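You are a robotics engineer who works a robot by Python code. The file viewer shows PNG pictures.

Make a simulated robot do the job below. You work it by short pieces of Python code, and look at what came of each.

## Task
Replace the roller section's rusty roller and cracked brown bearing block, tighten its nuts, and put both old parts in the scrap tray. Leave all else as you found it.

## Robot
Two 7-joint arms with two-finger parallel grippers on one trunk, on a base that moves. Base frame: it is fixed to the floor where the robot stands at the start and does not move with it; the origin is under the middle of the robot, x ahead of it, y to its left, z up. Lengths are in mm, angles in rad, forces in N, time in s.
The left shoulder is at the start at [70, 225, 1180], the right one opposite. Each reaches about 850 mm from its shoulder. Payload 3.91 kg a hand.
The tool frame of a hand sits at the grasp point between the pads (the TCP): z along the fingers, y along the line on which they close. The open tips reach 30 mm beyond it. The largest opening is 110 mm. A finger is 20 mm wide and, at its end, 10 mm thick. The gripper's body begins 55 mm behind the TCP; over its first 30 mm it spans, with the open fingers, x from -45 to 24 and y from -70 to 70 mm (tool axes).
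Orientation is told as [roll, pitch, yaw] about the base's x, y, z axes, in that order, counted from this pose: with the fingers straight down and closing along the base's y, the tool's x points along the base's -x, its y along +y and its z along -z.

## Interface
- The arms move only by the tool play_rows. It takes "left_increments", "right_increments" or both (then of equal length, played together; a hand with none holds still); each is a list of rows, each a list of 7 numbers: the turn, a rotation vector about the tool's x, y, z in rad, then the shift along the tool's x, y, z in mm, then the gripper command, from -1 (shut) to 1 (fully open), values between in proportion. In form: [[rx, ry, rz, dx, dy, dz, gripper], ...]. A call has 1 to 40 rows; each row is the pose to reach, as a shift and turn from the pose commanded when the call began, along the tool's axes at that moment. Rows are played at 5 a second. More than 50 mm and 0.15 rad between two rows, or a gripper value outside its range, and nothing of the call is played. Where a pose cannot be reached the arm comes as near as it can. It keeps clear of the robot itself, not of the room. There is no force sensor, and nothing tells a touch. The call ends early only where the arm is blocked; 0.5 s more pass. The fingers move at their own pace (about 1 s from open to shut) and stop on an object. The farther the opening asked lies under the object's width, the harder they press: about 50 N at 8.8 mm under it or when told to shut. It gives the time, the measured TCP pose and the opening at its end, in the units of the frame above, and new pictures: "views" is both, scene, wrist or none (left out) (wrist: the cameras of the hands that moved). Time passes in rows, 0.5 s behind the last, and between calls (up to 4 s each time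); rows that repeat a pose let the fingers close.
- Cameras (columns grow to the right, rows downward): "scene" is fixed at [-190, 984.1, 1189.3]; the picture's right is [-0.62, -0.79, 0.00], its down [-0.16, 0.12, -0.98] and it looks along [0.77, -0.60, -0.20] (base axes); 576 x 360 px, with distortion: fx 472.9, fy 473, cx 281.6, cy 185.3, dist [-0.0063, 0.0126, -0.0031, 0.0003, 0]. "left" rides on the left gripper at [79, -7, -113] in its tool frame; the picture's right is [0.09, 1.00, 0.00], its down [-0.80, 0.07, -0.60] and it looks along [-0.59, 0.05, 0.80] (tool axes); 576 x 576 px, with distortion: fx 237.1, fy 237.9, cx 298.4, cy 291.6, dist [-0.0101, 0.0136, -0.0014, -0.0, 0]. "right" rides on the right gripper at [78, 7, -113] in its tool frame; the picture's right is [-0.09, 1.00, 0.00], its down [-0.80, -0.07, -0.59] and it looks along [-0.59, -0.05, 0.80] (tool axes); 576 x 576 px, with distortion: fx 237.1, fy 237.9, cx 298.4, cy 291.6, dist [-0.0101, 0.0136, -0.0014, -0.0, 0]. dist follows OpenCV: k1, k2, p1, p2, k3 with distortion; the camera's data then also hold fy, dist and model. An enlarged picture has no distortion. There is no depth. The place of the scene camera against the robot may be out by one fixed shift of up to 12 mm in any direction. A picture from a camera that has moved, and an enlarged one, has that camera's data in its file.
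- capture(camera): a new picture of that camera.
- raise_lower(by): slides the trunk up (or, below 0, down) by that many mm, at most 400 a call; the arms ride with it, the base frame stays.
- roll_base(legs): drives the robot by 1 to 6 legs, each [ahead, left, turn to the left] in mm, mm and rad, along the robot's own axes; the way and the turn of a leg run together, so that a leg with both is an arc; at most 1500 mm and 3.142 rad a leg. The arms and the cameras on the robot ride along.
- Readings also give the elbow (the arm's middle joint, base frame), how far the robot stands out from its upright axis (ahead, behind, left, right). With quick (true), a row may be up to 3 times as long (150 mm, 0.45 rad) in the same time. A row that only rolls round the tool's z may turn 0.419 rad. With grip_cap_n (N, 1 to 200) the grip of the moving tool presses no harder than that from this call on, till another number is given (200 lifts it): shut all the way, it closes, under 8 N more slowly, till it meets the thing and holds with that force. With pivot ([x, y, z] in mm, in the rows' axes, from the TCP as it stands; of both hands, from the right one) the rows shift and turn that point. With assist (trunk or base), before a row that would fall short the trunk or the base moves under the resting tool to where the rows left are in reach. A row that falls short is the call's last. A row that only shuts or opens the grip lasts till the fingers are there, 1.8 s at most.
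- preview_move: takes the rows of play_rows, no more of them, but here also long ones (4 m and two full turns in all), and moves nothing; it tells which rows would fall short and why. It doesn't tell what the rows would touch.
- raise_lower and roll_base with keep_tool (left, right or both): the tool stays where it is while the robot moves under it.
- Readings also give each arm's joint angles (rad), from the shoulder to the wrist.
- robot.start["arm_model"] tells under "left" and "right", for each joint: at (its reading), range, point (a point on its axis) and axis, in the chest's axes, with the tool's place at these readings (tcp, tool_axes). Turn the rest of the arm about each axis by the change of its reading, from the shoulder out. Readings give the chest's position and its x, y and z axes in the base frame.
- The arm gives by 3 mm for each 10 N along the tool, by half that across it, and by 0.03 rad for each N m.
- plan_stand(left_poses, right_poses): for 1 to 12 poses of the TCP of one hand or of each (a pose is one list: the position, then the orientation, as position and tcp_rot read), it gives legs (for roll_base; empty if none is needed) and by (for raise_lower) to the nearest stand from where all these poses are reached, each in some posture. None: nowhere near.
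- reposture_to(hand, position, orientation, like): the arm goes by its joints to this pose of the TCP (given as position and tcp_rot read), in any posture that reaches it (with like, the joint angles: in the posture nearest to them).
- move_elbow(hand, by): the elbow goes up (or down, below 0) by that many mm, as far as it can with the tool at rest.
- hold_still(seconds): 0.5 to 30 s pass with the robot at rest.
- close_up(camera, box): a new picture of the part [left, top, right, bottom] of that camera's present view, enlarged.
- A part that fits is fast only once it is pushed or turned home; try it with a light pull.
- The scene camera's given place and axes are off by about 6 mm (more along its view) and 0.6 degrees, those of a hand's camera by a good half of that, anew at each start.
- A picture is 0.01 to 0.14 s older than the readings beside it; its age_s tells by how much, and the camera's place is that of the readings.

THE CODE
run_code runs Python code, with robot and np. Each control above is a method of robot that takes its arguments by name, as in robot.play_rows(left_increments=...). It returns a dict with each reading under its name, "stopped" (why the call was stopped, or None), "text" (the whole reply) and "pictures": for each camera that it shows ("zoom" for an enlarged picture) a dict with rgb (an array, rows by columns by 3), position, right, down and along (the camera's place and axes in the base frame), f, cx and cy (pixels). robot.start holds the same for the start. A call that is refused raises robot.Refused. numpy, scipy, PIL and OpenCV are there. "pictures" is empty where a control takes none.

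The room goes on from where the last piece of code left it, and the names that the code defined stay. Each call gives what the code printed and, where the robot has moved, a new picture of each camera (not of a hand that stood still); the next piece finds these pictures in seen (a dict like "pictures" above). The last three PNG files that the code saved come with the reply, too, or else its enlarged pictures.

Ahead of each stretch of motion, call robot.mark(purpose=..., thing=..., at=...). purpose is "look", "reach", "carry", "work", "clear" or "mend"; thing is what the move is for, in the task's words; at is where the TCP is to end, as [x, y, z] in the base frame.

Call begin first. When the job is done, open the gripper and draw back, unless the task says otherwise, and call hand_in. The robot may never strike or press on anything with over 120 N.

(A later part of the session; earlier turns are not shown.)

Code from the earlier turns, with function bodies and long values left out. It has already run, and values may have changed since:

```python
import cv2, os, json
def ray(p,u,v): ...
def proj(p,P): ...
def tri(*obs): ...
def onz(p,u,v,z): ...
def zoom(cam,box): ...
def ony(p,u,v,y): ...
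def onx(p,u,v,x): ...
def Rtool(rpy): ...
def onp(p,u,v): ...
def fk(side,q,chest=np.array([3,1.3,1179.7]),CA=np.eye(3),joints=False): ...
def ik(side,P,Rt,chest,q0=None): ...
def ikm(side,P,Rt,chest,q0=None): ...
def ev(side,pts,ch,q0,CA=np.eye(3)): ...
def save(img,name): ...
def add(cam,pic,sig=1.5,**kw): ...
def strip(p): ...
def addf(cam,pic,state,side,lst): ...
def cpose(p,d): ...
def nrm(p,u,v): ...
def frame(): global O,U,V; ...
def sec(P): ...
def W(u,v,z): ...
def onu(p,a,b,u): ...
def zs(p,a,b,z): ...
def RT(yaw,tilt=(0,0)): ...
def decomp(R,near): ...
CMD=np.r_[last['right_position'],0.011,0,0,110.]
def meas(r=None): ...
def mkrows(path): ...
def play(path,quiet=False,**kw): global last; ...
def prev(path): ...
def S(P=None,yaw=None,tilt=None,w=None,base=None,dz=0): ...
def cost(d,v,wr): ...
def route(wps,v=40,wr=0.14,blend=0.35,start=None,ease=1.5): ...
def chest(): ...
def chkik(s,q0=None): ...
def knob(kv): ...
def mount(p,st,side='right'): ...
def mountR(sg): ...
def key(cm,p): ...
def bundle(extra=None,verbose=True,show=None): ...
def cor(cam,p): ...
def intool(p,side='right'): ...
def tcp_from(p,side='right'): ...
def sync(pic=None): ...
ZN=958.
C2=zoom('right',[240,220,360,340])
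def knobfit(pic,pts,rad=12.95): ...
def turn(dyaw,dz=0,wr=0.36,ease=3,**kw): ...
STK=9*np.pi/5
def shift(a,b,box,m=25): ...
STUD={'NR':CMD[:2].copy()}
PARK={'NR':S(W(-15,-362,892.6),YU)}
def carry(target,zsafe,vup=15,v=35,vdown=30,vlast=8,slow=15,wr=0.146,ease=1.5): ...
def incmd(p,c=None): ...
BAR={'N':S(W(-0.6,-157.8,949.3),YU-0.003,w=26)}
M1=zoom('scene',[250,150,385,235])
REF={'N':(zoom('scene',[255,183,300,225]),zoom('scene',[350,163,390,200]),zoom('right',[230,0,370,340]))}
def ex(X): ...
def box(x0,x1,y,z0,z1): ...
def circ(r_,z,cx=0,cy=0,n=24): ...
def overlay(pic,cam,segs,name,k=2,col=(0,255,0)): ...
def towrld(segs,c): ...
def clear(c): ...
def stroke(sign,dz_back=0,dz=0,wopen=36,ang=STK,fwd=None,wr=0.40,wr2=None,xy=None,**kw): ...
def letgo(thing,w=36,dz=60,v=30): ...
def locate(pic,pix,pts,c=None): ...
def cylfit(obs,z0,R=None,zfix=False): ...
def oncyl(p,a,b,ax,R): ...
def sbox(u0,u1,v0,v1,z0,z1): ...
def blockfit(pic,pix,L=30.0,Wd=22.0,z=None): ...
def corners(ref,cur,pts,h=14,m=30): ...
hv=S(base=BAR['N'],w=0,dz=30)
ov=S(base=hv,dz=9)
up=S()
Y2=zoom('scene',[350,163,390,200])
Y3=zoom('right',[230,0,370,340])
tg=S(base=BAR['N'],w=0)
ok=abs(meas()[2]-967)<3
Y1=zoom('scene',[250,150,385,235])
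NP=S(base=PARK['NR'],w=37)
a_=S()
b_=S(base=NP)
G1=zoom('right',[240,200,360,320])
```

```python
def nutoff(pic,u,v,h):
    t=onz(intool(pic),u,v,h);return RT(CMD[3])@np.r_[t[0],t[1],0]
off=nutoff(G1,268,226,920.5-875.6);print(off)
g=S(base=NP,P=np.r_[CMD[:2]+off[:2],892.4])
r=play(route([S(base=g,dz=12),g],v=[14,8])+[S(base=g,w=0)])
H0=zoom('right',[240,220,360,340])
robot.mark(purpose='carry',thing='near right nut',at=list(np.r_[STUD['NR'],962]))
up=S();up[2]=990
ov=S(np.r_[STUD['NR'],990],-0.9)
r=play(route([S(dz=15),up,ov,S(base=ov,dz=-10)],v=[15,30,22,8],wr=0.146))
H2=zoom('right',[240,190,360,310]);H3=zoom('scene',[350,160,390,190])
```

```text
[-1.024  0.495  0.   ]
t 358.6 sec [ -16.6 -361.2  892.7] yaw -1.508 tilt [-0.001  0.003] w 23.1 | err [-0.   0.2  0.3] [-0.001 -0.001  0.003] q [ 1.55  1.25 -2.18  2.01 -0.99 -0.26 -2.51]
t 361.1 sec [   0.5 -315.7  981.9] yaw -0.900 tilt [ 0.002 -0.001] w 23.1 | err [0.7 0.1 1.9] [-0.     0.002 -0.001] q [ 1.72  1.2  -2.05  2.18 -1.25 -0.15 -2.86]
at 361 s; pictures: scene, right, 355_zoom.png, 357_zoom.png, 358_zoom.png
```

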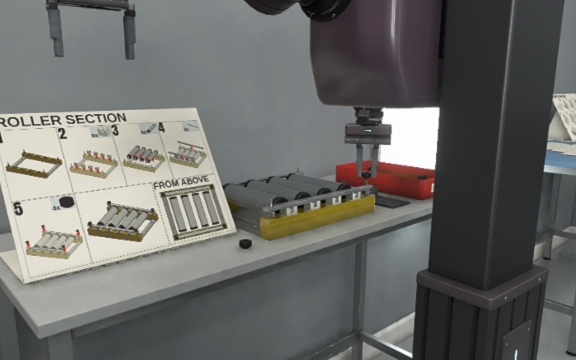

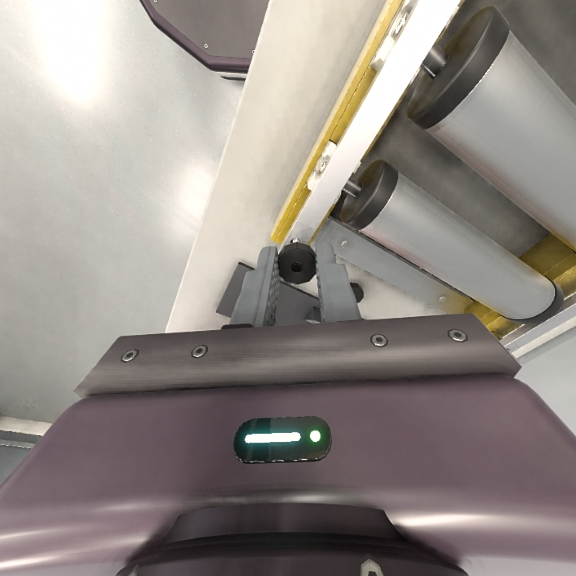

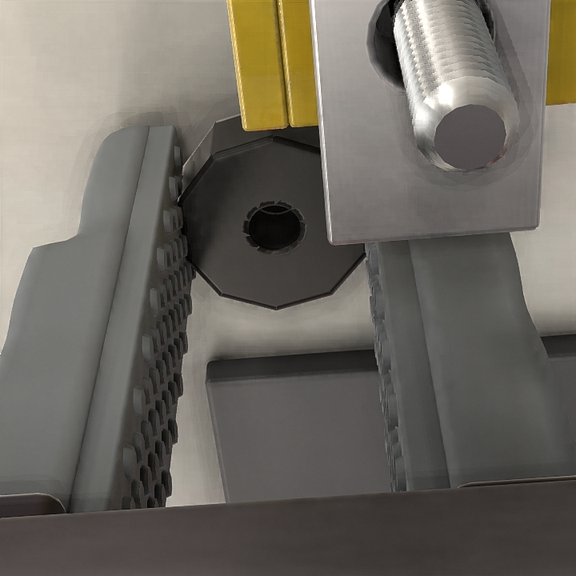

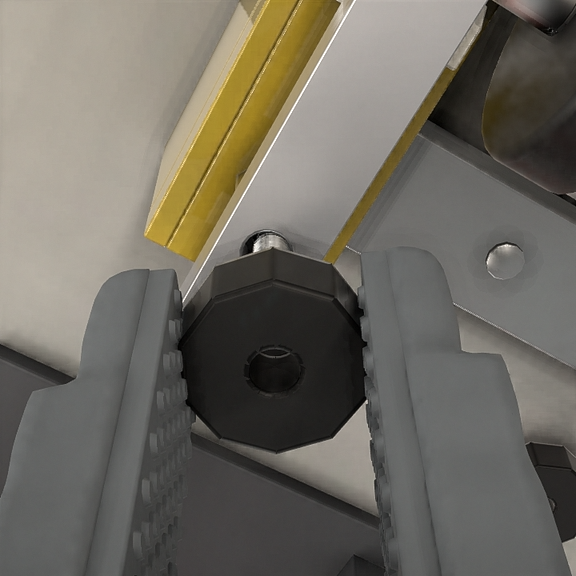

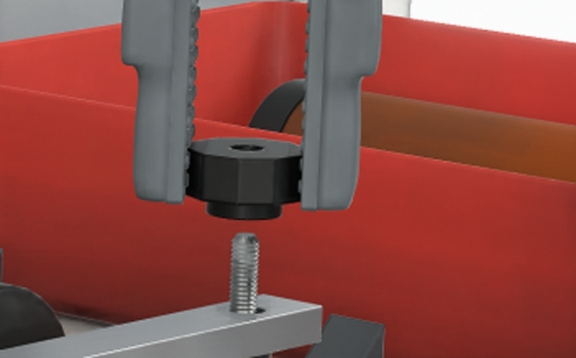

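```python
print(locate(H2,[(144,237),(505,261)],[(-15.3,-333.6,904.3),(54.9,-315.9,873.2)]))
r=play(route([S(np.r_[STUD['NR'],972]),S(np.r_[STUD['NR'],960.5])],v=[3,5],ease=1))
H2=zoom('right',[240,220,360,340]);H3=zoom('scene',[345,160,410,200])
```

```text
(array([1.05, 0.11, 0.19]), np.float64(0.2))
t 362.6 sec [  -0.  -315.8  965.3] yaw -0.901 tilt [ 0.002 -0.001] w 23.1 | err [0.2 0.  4.8] [-0.001  0.002 -0.001] q [ 1.68  1.18 -2.07  2.15 -1.21 -0.18 -2.88]
at 363 s; pictures: scene, right, 361_zoom.png, 362_zoom.png
```

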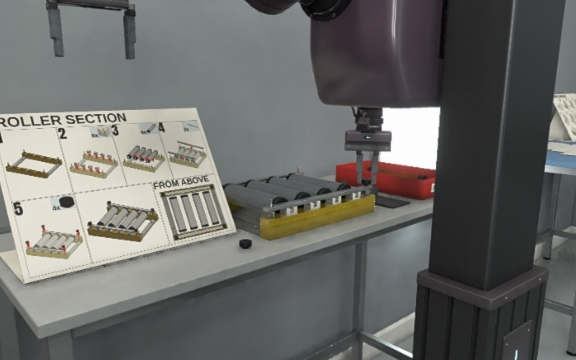

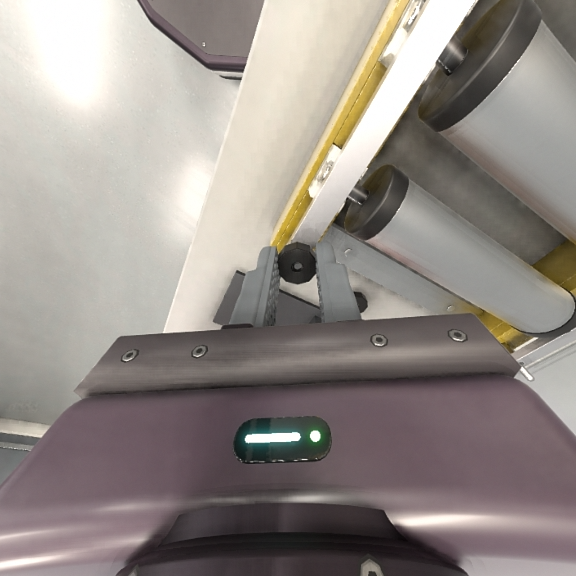

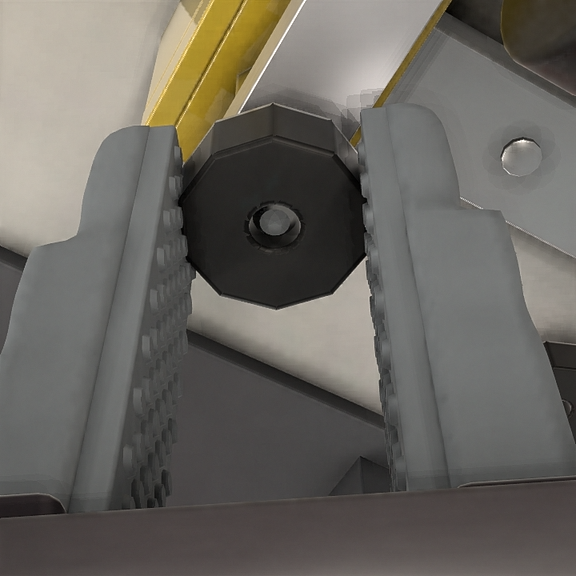

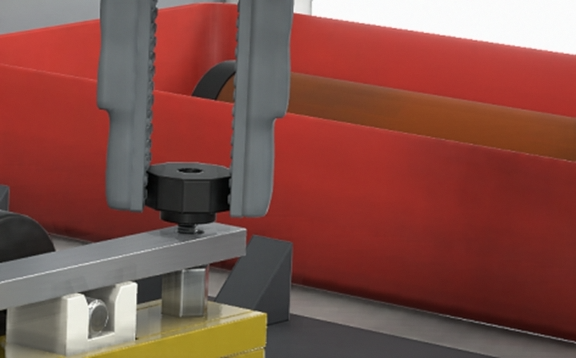

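```python
robot.mark(purpose='work',thing='near right nut',at=list(np.r_[STUD['NR'],ZN]))
k0=H3
r=play(route([S(yaw=CMD[3]-STK,dz=0.3)],wr=0.36,ease=3))
k1=zoom('scene',[345,160,410,200]);H2=zoom('right',[240,220,360,340])
print(shift(k0,k1,(165,160,215,185)))
```

```text
t 366.7 sec [  -1.8 -316.1  963.5] yaw -6.551 tilt [0.    0.005] w 23.1 | err [-1.6 -0.4  2.7] [0.004 0.    0.005] q [ 1.4   1.22 -1.75  2.13 -1.32 -0.22  2.74]
(-0.51, 2.74, 0.51)
at 367 s; pictures: scene, right, 365_zoom.png, 366_zoom.png
```

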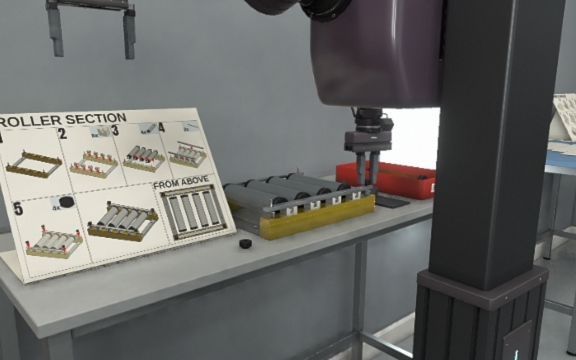

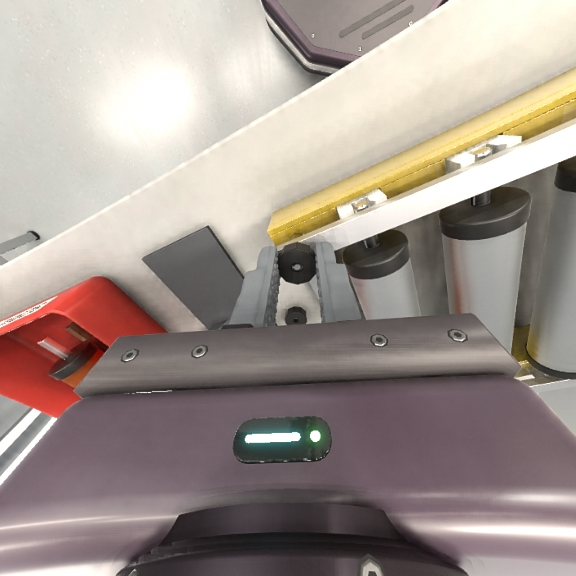

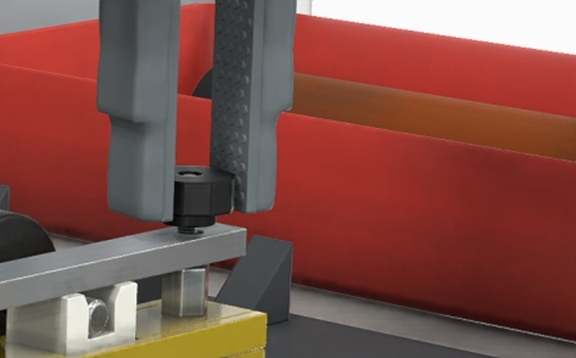

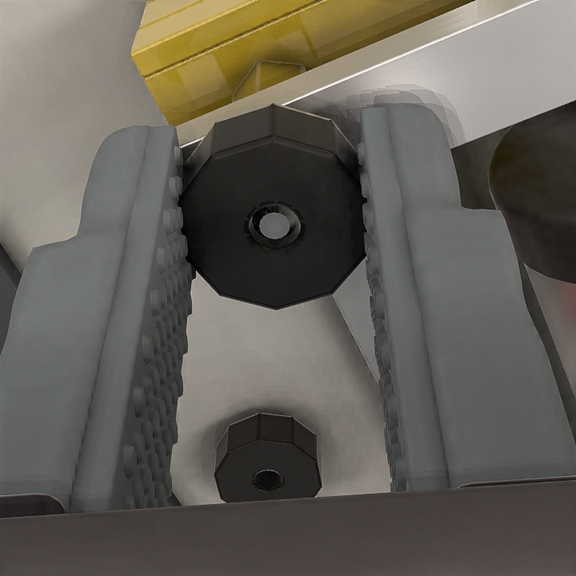

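```python
hgt=3.1
for i in range(3):
    r=stroke(-1,dz_back=ZN+hgt-0.3-CMD[2],dz=-1.1);hgt-=0.9
    if r['stopped']: break
k2=zoom('scene',[345,160,410,200]);H2=zoom('right',[240,220,360,340])
print(shift(k1,k2,(177,165,230,215)))
```

```text
t 375.5 sec [   0.6 -316.5  960.4] yaw -6.560 tilt [-0.001  0.005] w 23.1 | err [ 0.8 -0.7  0.7] [-0.005 -0.001  0.005] q [ 1.39  1.21 -1.76  2.12 -1.3  -0.24  2.74]
t 384.3 sec [   0.1 -316.4  960.6] yaw -6.560 tilt [-0.001  0.   ] w 24.1 | err [ 0.3 -0.6  1.8] [-0.005 -0.001  0.   ] q [ 1.35  1.22 -1.72  2.12 -1.3  -0.25  2.74]
t 393.1 sec [  -0.2 -314.6  959.7] yaw -6.554 tilt [0. 0.] w 24.6 | err [-0.1  1.2  1.8] [0.001 0.    0.   ] q [ 1.35  1.22 -1.72  2.12 -1.3  -0.25  2.73]
(-6.93, 9.19, 0.65)
at 393 s; pictures: scene, right, 371_zoom.png, 372_zoom.png
```

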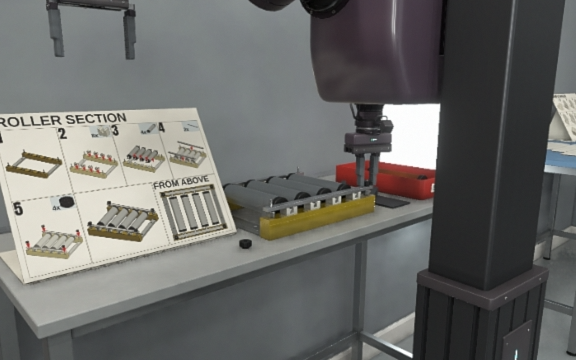

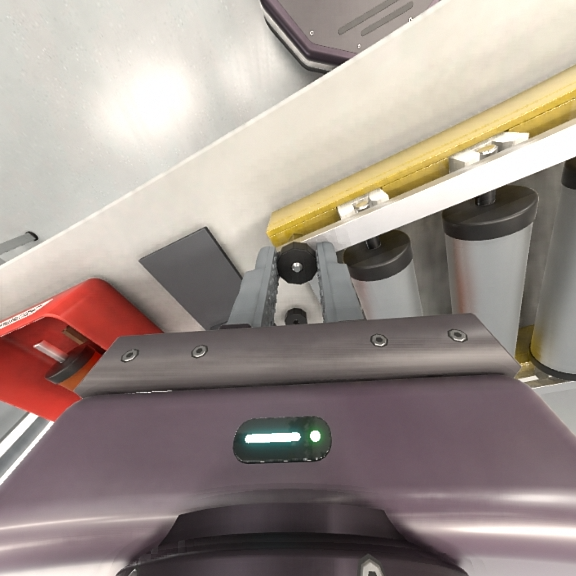

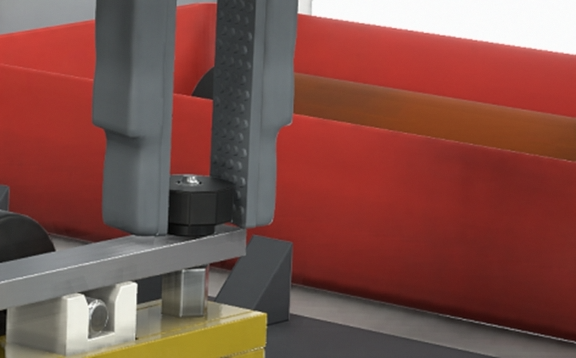

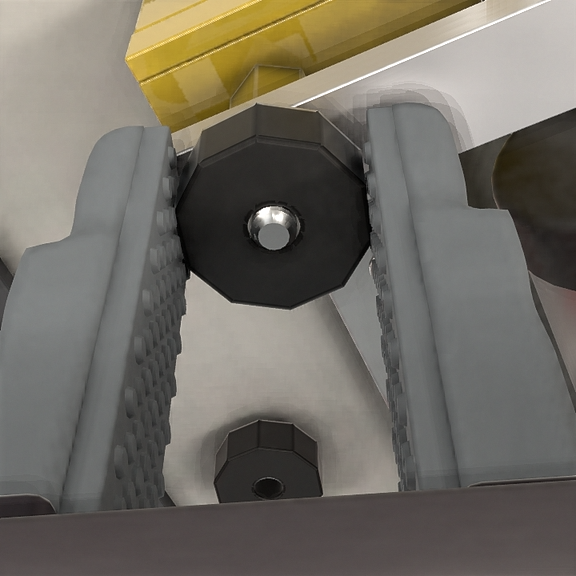

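```python
r=stroke(-1,dz_back=ZN+0.3-CMD[2],dz=-0.4,ang=7*np.pi/5,fwd=2.6,wr2=0.2)
H2=zoom('right',[240,220,360,340]);k3=zoom('scene',[345,160,410,200])
```

```text
t 400.8 sec [  -0.3 -314.7  959.5] yaw -4.757 tilt [-0.001  0.   ] w 23.2 | err [-0.2  1.   1.6] [-0.001 -0.001  0.   ] q [ 1.48  1.21 -1.86  2.13 -1.27 -0.23  0.95]
at 401 s; pictures: scene, right, 375_zoom.png, 376_zoom.png
```

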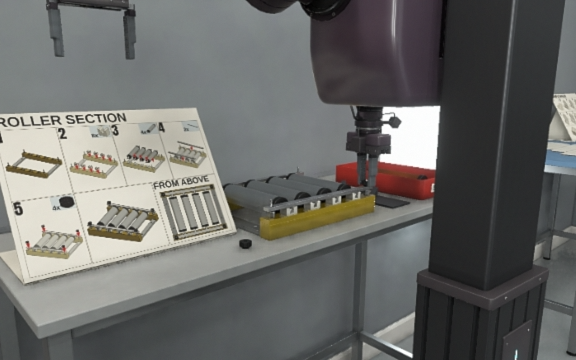

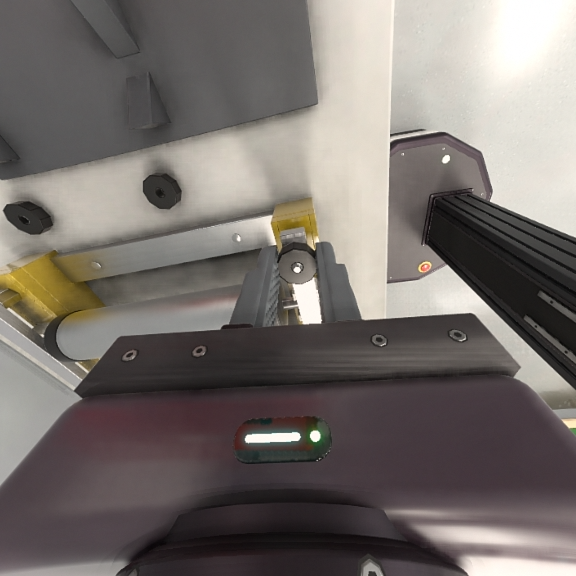

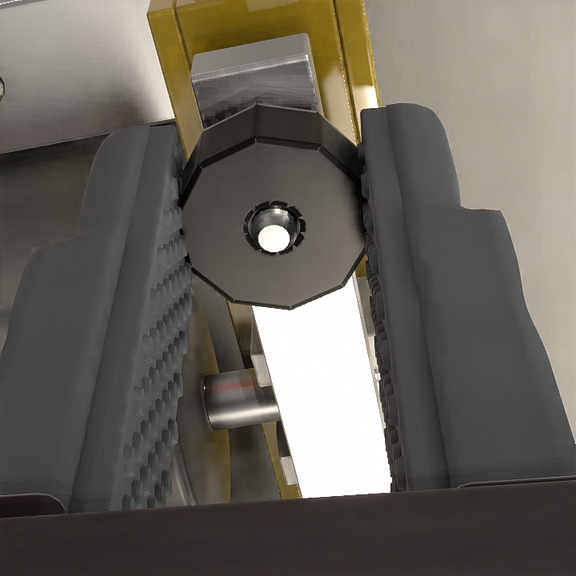

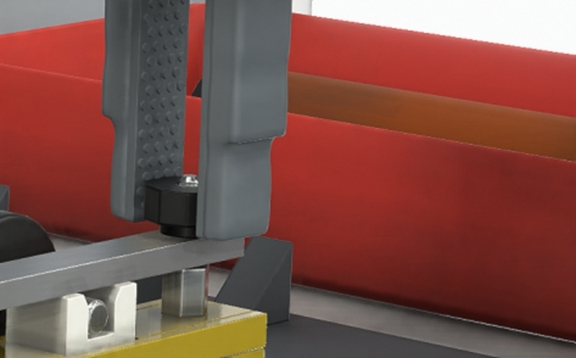

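```python
def knobang(pic,z=17.5,rad=12.7,box=None):
    """automatic fit of the knob's top outline in the tool frame"""
    t=intool(pic);g=cv2.GaussianBlur(cv2.cvtColor(pic['rgb'],cv2.COLOR_RGB2GRAY).astype(np.float32),(0,0),1.0)
    g=np.log(g+12);E=np.hypot(cv2.Sobel(g,cv2.CV_32F,1,0),cv2.Sobel(g,cv2.CV_32F,0,1));E=cv2.GaussianBlur(np.minimum(E,0.8),(0,0),1.2)
    from scipy.ndimage import map_coordinates
    s=np.linspace(0,1,8,endpoint=False)[:,None,None]
    def score(x):
        a=x[2]+np.arange(11)*np.pi/5;Vv=np.c_[x[0]+x[3]*np.cos(a),x[1]+x[3]*np.sin(a)]
        P=(Vv[:-1]*(1-s)+Vv[1:]*s).reshape(-1,2);P=P[np.abs(P[:,1])<10.5]
        q=proj(t,np.c_[P,np.full(len(P),z)]);return -map_coordinates(E,[q[:,1],q[:,0]],order=1).mean()
    from scipy.optimize import minimize
    c=sorted([(score([x,0,a,rad]),x,a) for x in np.arange(-2.5,2.6,0.4) for a in np.arange(-0.314,0.314,0.04)])[:3]
    b=min([minimize(score,[x,0,a,rad],method='Nelder-Mead',options=dict(initial_simplex=np.array([x,0,a,rad])+np.r_[np.zeros((1,4)),np.diag([.2,.2,.02,.15])],xatol=.003,fatol=1e-5)) for _,x,a in c],key=lambda r_:r_.fun)
    return b.x.round(3)
print(knobang(C2),knobang(H2))
r=play(route([S(yaw=CMD[3]-0.35)],wr=0.12,ease=1))
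H3=zoom('right',[240,220,360,340]);print(knobang(H3))
```

```text
[-0.637 -0.043 -0.011 12.702] [-0.226 -0.106 -0.079 12.63 ]
t 401.9 sec [  -0.3 -314.7  959.5] yaw -5.111 tilt [-0.004  0.001] w 23.2 | err [-0.2  1.   1.6] [-0.005 -0.004  0.001] q [ 1.44  1.21 -1.82  2.13 -1.28 -0.23  1.3 ]
[-0.16  -0.022 -0.086 12.61 ]
at 402 s; pictures: scene, right, 379_zoom.png
```

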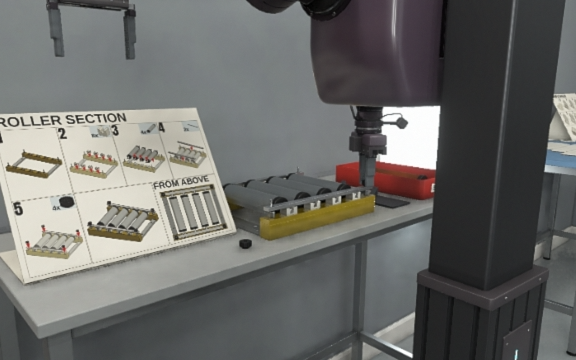

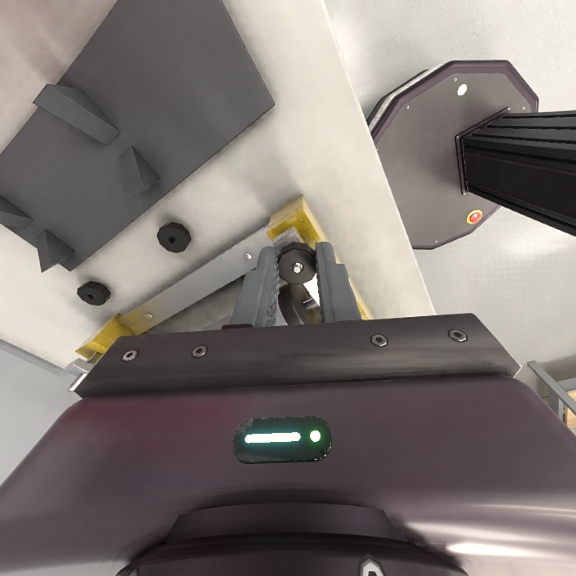

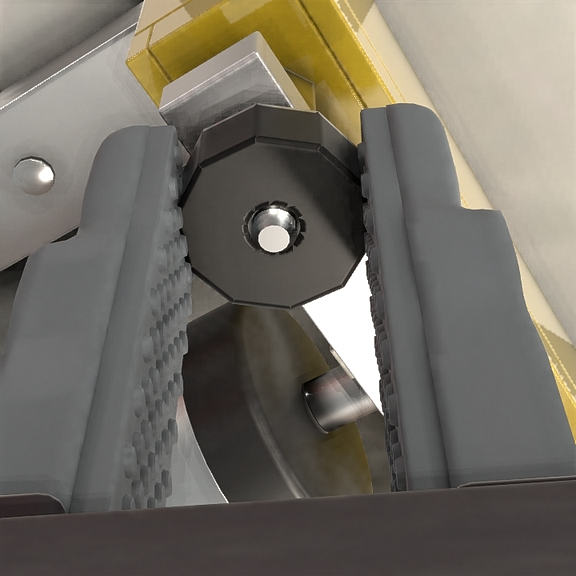

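```python
a0=knobang(H3)[2]
def wrap36(a): return (a+np.pi/10)%(np.pi/5)-np.pi/10
for i in range(5):
    r=play(route([S(yaw=CMD[3]-0.28)],wr=0.14,ease=1))
    H3=zoom('right',[240,220,360,340]);k=knobang(H3);sl=wrap36(k[2]-a0);lag=meas()[3]-CMD[3]
    print('slip %.3f lag %.3f'%(sl,lag),k)
    if abs(sl)>0.06 or lag>0.015 or r['stopped']: break
k3=zoom('scene',[345,160,410,200])
```

```text
t 403.0 sec [  -0.4 -314.6  959.4] yaw -5.385 tilt [-0.003  0.002] w 23.2 | err [-0.3  1.1  1.5] [ 0.001 -0.003  0.002] q [ 1.42  1.21 -1.79  2.13 -1.29 -0.24  1.57]
slip 0.008 lag 0.001 [ 0.336 -0.066 -0.078 13.03 ]
t 404.2 sec [  -0.4 -314.6  959.4] yaw -5.670 tilt [-0.003  0.004] w 23.2 | err [-0.3  1.1  1.5] [-0.004 -0.003  0.004] q [ 1.45  1.21 -1.82  2.13 -1.28 -0.23  1.86]
slip 0.001 lag -0.004 [ 0.325 -0.046 -0.085 13.035]
t 405.3 sec [  -0.4 -314.5  959.3] yaw -5.945 tilt [0.001 0.004] w 23.2 | err [-0.3  1.2  1.4] [0.001 0.001 0.004] q [ 1.43  1.21 -1.8   2.13 -1.29 -0.23  2.14]
slip 0.002 lag 0.001 [ 0.312 -0.112 -0.084 13.044]
t 406.4 sec [  -0.4 -314.5  959.3] yaw -6.226 tilt [-0.001  0.004] w 23.2 | err [-0.3  1.2  1.4] [ 0.    -0.001  0.004] q [ 1.4   1.21 -1.77  2.13 -1.3  -0.24  2.41]
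slip 0.002 lag 0.000 [ 0.289 -0.061 -0.084 13.075]
t 407.5 sec [  -0.4 -314.4  959.2] yaw -6.505 tilt [0.001 0.004] w 23.2 | err [-0.3  1.3  1.3] [0.001 0.001 0.004] q [ 1.38  1.22 -1.74  2.13 -1.31 -0.24  2.69]
slip 0.011 lag 0.001 [-0.216  0.02  -0.075 12.653]
at 408 s; pictures: scene, right, 388_zoom.png, 390_zoom.png, 391_zoom.png
```

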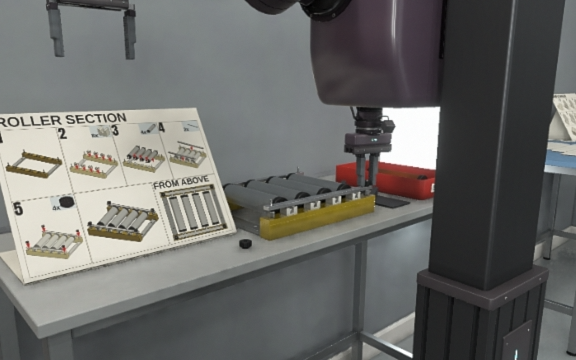

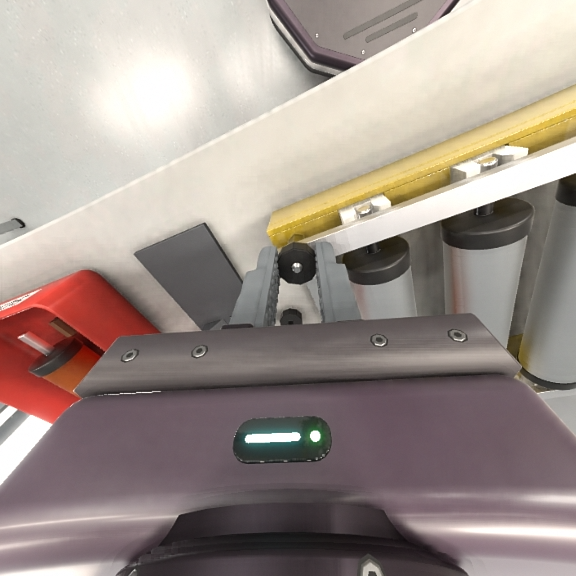

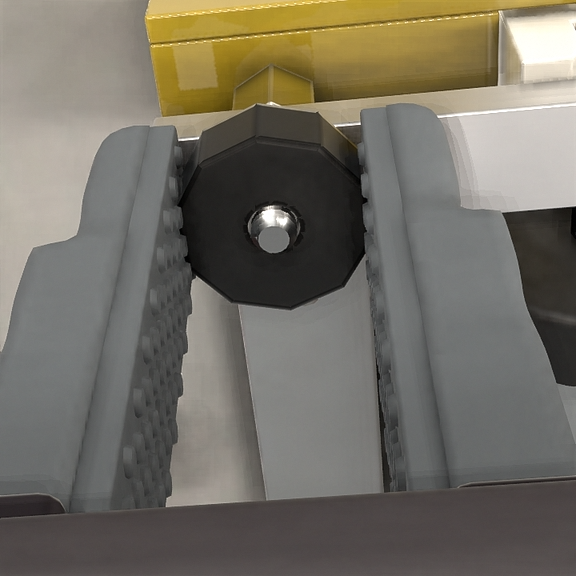

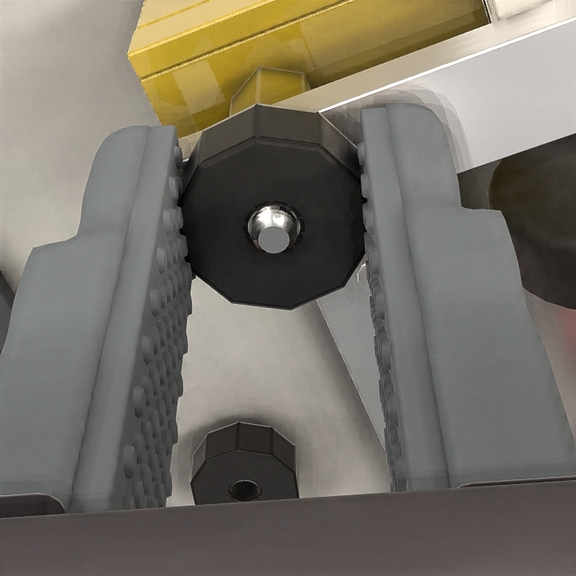

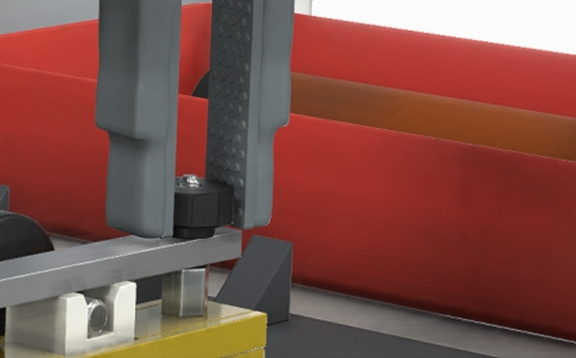

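```python
a0=-0.082
r=stroke(-1,dz_back=ZN-CMD[2],dz=-0.1,ang=6*np.pi/5,fwd=0.45,wr2=0.15)
for i in range(7):
    H3=zoom('right',[240,220,360,340]);k=knobang(H3);sl=wrap36(k[2]-a0);lag=meas()[3]-CMD[3]
    print('slip %.3f lag %.3f'%(sl,lag),k)
    if abs(sl)>0.06 or lag>0.015 or r['stopped']: break
    r=play(route([S(yaw=CMD[3]-0.42,dz=-0.06)],wr=0.16,ease=1))
k3=zoom('scene',[345,160,410,200])
```

```text
t 413.0 sec [  -0.1 -314.6  960.2] yaw -3.187 tilt [-0.001  0.001] w 23.9 | err [-0.   1.2  2.3] [-0.    -0.001  0.001] q [ 1.53  1.2  -1.91  2.13 -1.25 -0.21 -0.62]
slip 0.013 lag -0.000 [ 0.972 -0.019 -0.069 12.918]
t 414.1 sec [  -0.1 -314.7  960.1] yaw -3.601 tilt [0.001 0.002] w 23.9 | err [-0.   1.1  2.3] [0.006 0.001 0.002] q [ 1.52  1.2  -1.9   2.13 -1.25 -0.22 -0.2 ]
slip 0.020 lag 0.006 [ 0.96  -0.053 -0.062 12.93 ]
t 415.3 sec [  -0.2 -314.7  960. ] yaw -4.024 tilt [ 0.003 -0.001] w 23.9 | err [-0.1  1.1  2.2] [ 0.003  0.003 -0.001] q [ 1.48  1.21 -1.86  2.13 -1.26 -0.22  0.21]
slip 0.022 lag 0.003 [ 0.986 -0.025 -0.06  12.918]
t 416.4 sec [  -0.3 -314.6  960. ] yaw -4.448 tilt [ 0.001 -0.002] w 23.9 | err [-0.2  1.1  2.3] [-0.001  0.001 -0.002] q [ 1.5   1.21 -1.88  2.14 -1.26 -0.22  0.64]
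slip 0.020 lag -0.001 [ 0.5   -0.087 -0.062 12.524]
t 417.7 sec [  -0.3 -314.4  959.8] yaw -4.869 tilt [ 0.001 -0.001] w 23.8 | err [-0.2  1.3  2.1] [-0.002  0.001 -0.001] q [ 1.46  1.21 -1.83  2.13 -1.28 -0.23  1.06]
slip 0.026 lag -0.002 [ 0.6   -0.05  -0.056 12.517]
t 418.9 sec [  -0.2 -314.5  959.8] yaw -5.288 tilt [-0.001  0.001] w 23.8 | err [-0.1  1.3  2.2] [-0.001 -0.001  0.001] q [ 1.48  1.21 -1.85  2.13 -1.28 -0.22  1.48]
slip 0.036 lag -0.001 [ 1.161 -0.015 -0.046 12.904]
t 420.0 sec [  -0.2 -314.5  959.7] yaw -5.705 tilt [-0.001  0.002] w 24.0 | err [-0.1  1.3  2.2] [ 0.002 -0.001  0.002] q [ 1.44  1.21 -1.81  2.13 -1.29 -0.23  1.9 ]
slip 0.027 lag 0.002 [ 1.154  0.002 -0.055 12.927]
t 421.0 sec [  -0.1 -314.6  959.6] yaw -6.122 tilt [-0.     0.001] w 24.0 | err [-0.   1.2  2.1] [ 0.005 -0.     0.001] q [ 1.41  1.21 -1.77  2.13 -1.3  -0.23  2.31]
at 421 s; pictures: scene, right, 404_zoom.png, 406_zoom.png, 408_zoom.png
```

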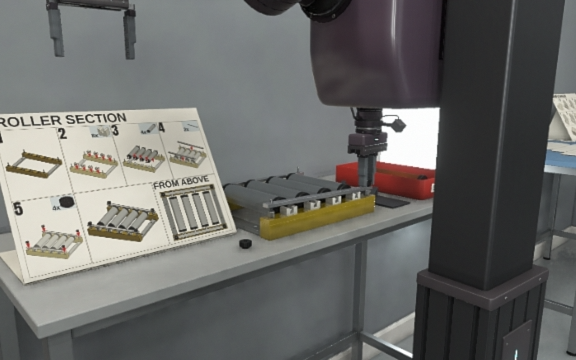

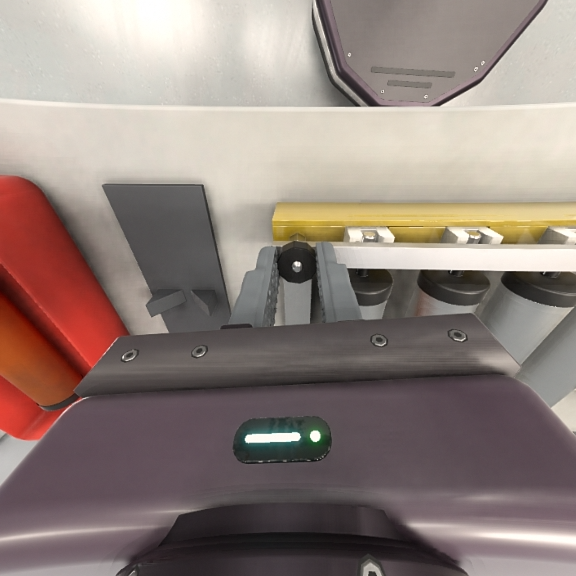

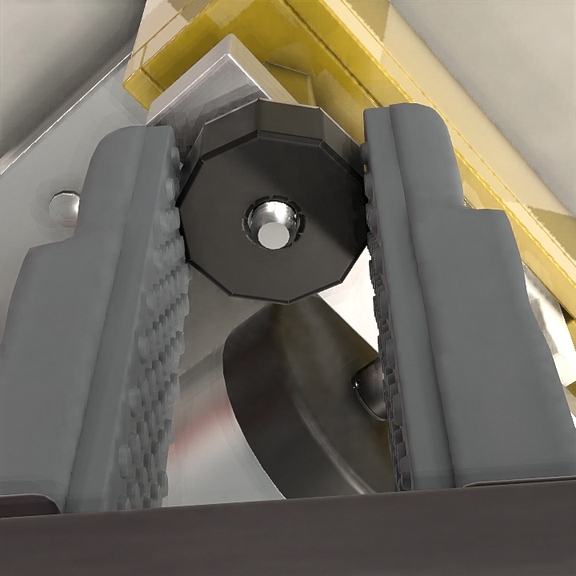

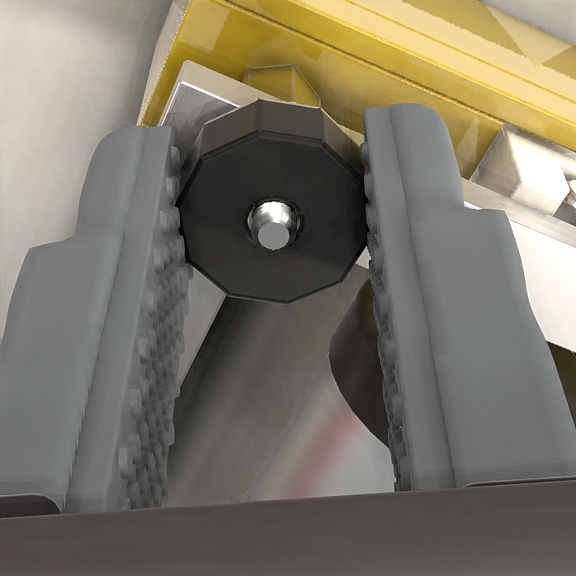

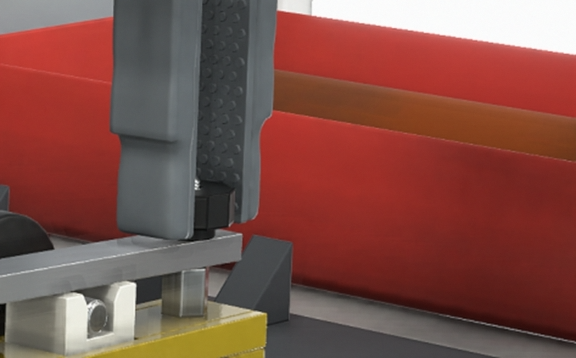

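```python
H3=zoom('right',[240,220,360,340]);a0=knobang(H3)[2];print(a0)
r=stroke(-1,dz_back=957.3-CMD[2],dz=-0.1,ang=5*np.pi/5,fwd=0.9,wr2=0.2)
for i in range(6):
    H3=zoom('right',[240,220,360,340]);k=knobang(H3);sl=wrap36(k[2]-a0);lag=meas()[3]-CMD[3]
    print('slip %.3f lag %.3f'%(sl,lag),k)
    if abs(sl)>0.07 or lag>0.015 or r['stopped'] or i==5: break
    r=play(route([S(yaw=CMD[3]-0.4,dz=-0.06)],wr=0.16,ease=1))
k3=zoom('scene',[350,165,390,195])
```

```text
-0.055
t 426.4 sec [   0.  -315.3  958.8] yaw -3.889 tilt [0.003 0.   ] w 24.0 | err [0.2 0.5 1.6] [-0.004  0.003  0.   ] q [ 1.48  1.21 -1.87  2.13 -1.25 -0.23  0.07]
slip 0.023 lag -0.004 [-0.046 -0.061 -0.032 12.636]
t 427.5 sec [  -0.1 -315.4  958.8] yaw -4.285 tilt [ 0.003 -0.002] w 24.0 | err [0.1 0.4 1.7] [-0.     0.003 -0.002] q [ 1.45  1.21 -1.83  2.13 -1.26 -0.24  0.47]
slip 0.005 lag -0.000 [-0.06  -0.042 -0.05  12.59 ]
t 428.6 sec [  -0.2 -315.3  958.7] yaw -4.680 tilt [-0.001 -0.003] w 24.0 | err [-0.   0.5  1.6] [ 0.005 -0.001 -0.003] q [ 1.48  1.21 -1.86  2.13 -1.26 -0.23  0.87]
slip -0.017 lag 0.005 [-0.042 -0.035 -0.072 12.603]
t 429.8 sec [  -0.2 -315.3  958.7] yaw -5.074 tilt [-0.003 -0.001] w 24.0 | err [-0.   0.5  1.7] [ 0.011 -0.003 -0.001] q [ 1.45  1.21 -1.82  2.13 -1.28 -0.23  1.27]
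slip -0.016 lag 0.011 [ 0.546 -0.021 -0.071 13.001]
t 430.9 sec [  -0.1 -315.2  958.7] yaw -5.462 tilt [-0.002  0.004] w 24.0 | err [0.1 0.6 1.7] [ 0.023 -0.002  0.004] q [ 1.41  1.21 -1.79  2.12 -1.28 -0.24  1.64]
slip -0.019 lag 0.023 [ 0.569 -0.055 -0.074 13.036]
at 431 s; pictures: scene, right, 418_zoom.png, 420_zoom.png, 421_zoom.png
```

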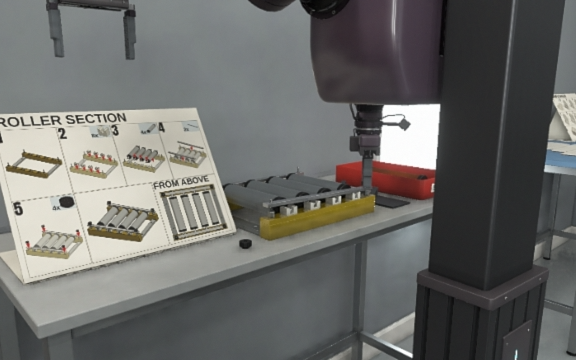

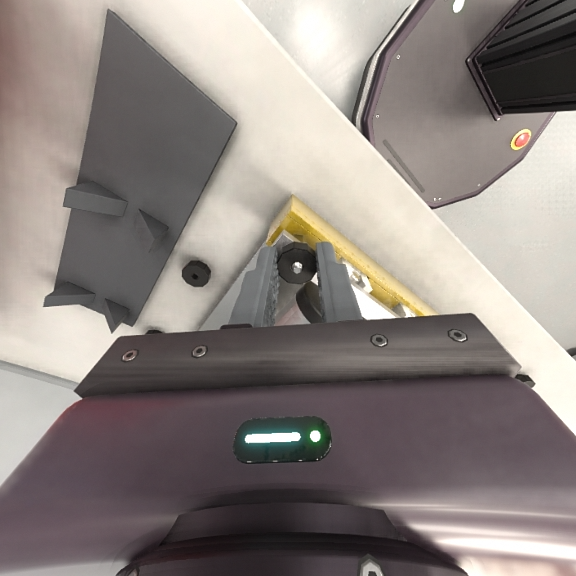

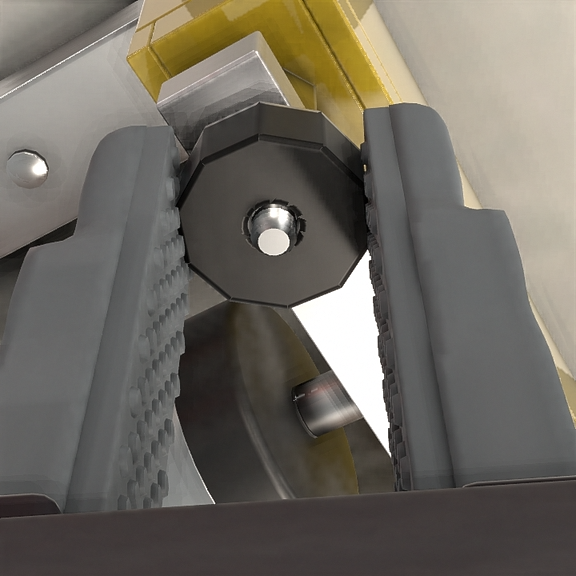

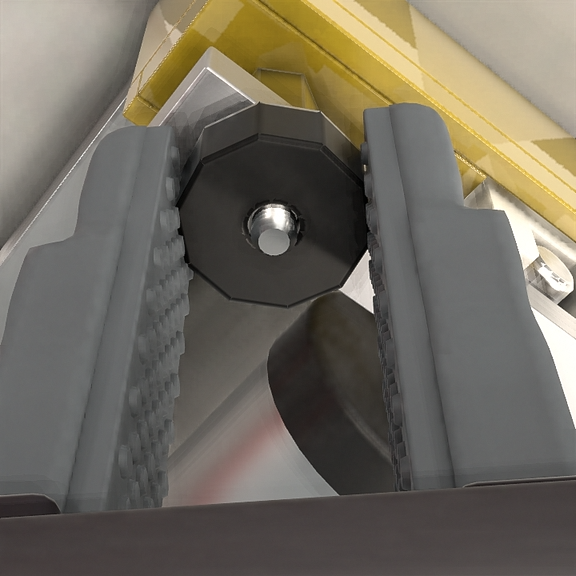

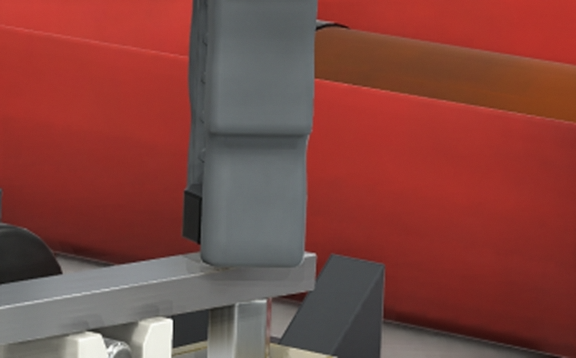

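```python
a0=-0.072
def look():
    H=zoom('right',[240,220,360,340]);k=knobang(H);P,Rt=tcp_from(H);y=decomp(Rt,CMD[3])[0]
    return H,k,(meas()[3]+y)/2-CMD[3]
for i in range(3):
    r=play(route([S(yaw=CMD[3]-0.2)],wr=0.1,ease=1))
    H3,k,lag=look();sl=wrap36(k[2]-a0)
    print('slip %.3f lag %.3f'%(sl,lag),k)
    if abs(sl)>0.06 or lag>0.045 or r['stopped']: break
```

```text
t 431.9 sec [   1.8 -316.1  959. ] yaw -5.668 tilt [-0.001  0.002] w 24.3 | err [ 2.  -0.2  2. ] [ 0.017 -0.001  0.002] q [ 1.39  1.21 -1.77  2.12 -1.29 -0.24  1.85]
slip -0.112 lag 0.018 [ 1.82  -0.081 -0.184 13.026]
at 432 s; pictures: scene, right, 424_zoom.png
```

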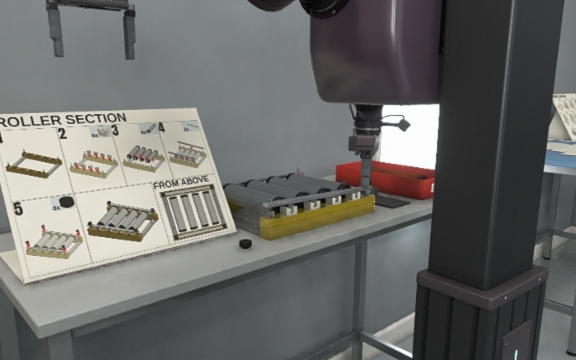

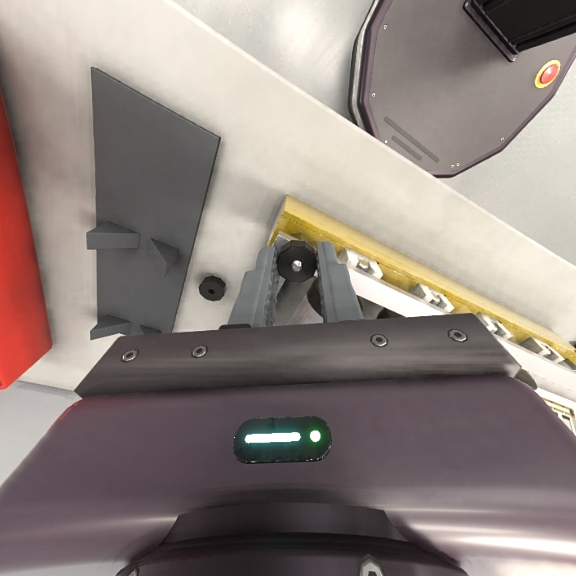

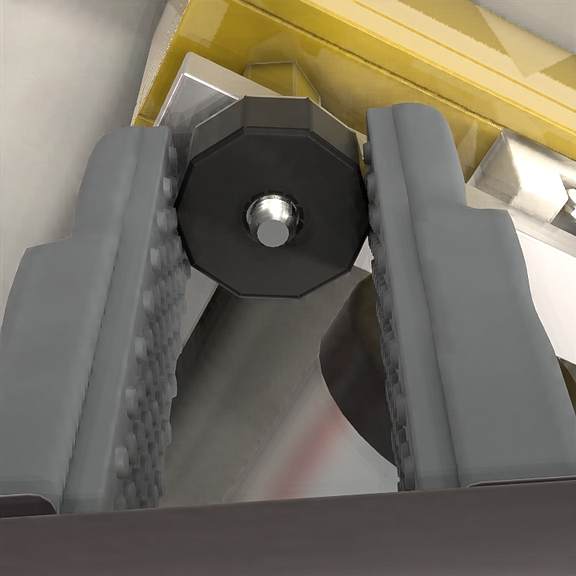

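```python
def world_knob(k,lag): return CMD[3]+lag-k[2]
w0=world_knob(k,lag)
r=stroke(-1,dz_back=0,dz=0,wopen=32,ang=lag-k[2]+0.02,fwd=0.25,wr2=0.08,xy=W(-0.2,-315.6,0)[:2])
H3,k,lag=look();print(k,'lag %.3f'%lag,'knob moved %.3f'%wrap36(world_knob(k,lag)-w0))
```

```text
t 435.6 sec [   0.3 -315.8  956.8] yaw -5.688 tilt [-0.003  0.004] w 23.3 | err [ 0.5 -0.2 -0.2] [ 0.025 -0.003  0.004] q [ 1.46  1.2  -1.84  2.13 -1.28 -0.22  1.88]
[ 1.297 -0.123 -0.002 13.116] lag 0.025 knob moved -0.203
at 436 s; pictures: scene, 427_zoom.png
```

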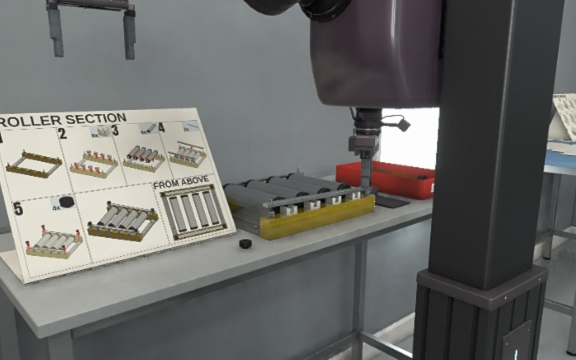

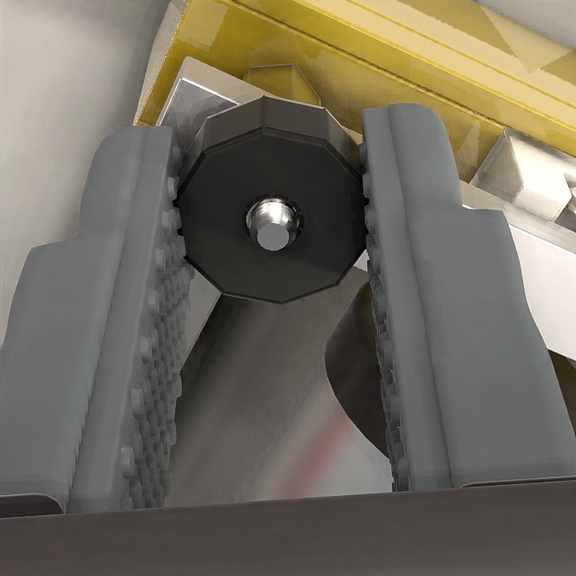

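```python
a0=k[2]
for i in range(4):
    w0=world_knob(k,lag)
    r=play(route([S(yaw=CMD[3]-0.16)],wr=0.1,ease=1))
    H3,k,lag=look();sl=wrap36(k[2]-a0)
    print('slip %.3f lag %.3f moved %.3f'%(sl,lag,wrap36(world_knob(k,lag)-w0)),k)
    if abs(sl)>0.07 or lag>0.05 or r['stopped']: break
```

```text
t 436.5 sec [   0.1 -316.1  956.9] yaw -5.856 tilt [ 0.002 -0.001] w 24.1 | err [ 0.3 -0.5 -0.1] [ 0.017  0.002 -0.001] q [ 1.45  1.21 -1.82  2.13 -1.28 -0.23  2.05]
slip -0.114 lag 0.016 moved -0.055 [ 1.216 -0.149 -0.116 13.097]
at 437 s; pictures: scene, right, 430_zoom.png
```

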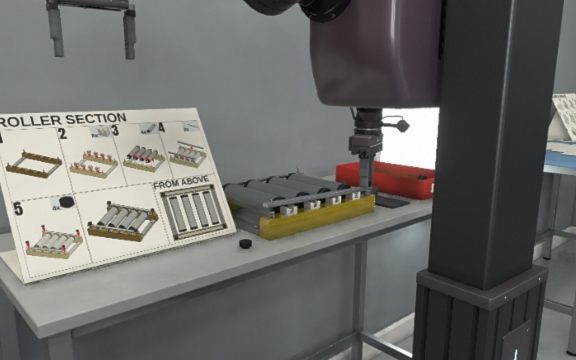

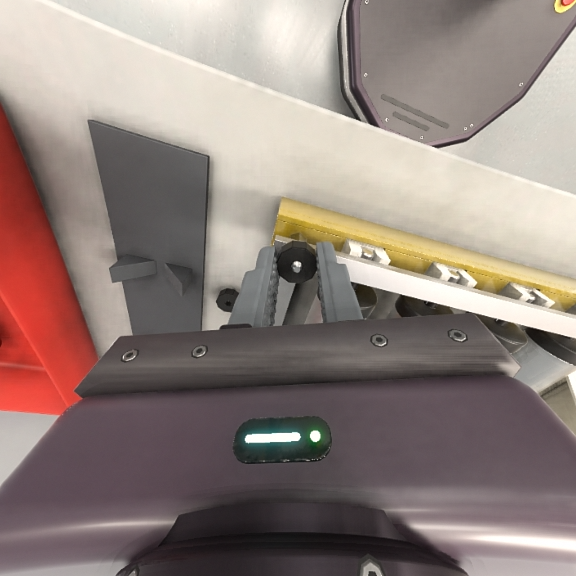

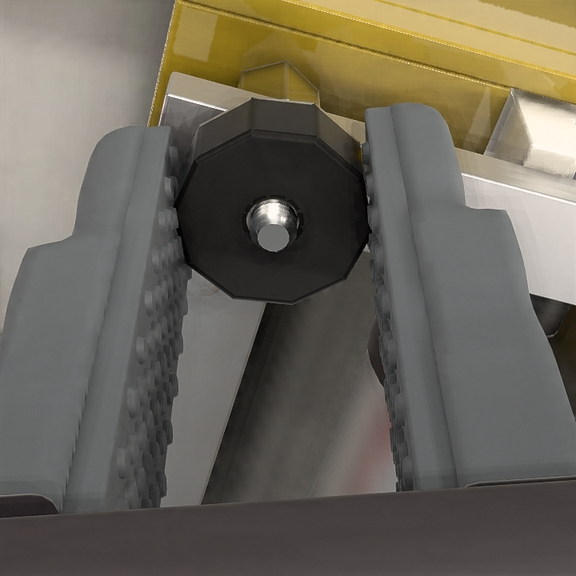

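```python
letgo('near right nut',36,26,v=18)
kz=zoom('scene',[350,165,390,195])
NP=S(base=PARK['FL'],w=37,yaw=-1.82-0.26)
robot.mark(purpose='reach',thing='far left nut',at=list(NP[:3]))
a_=S(yaw=CMD[3]+0.3);a_[2]=995
b_=S(base=NP,yaw=NP[3]-0.35);b_[2]=985
r=play(route([a_,b_,S(base=NP,dz=28)],v=[15,36,24],wr=0.146))
G1=zoom('right',[240,200,360,320]);print(knobang(G1,z=45.3))
```

```text
t 444.3 sec [ 100.7 -364.1  921. ] yaw -2.078 tilt [ 0.002 -0.   ] w 36.2 | err [ 0.7 -0.1  0.2] [ 0.002  0.002 -0.   ] q [ 1.53  1.   -2.    1.66 -1.11 -0.06 -1.97]
[ 0.399 -1.351 -0.178 12.68 ]
at 444 s; pictures: scene, right, 433_zoom.png, 435_zoom.png
```

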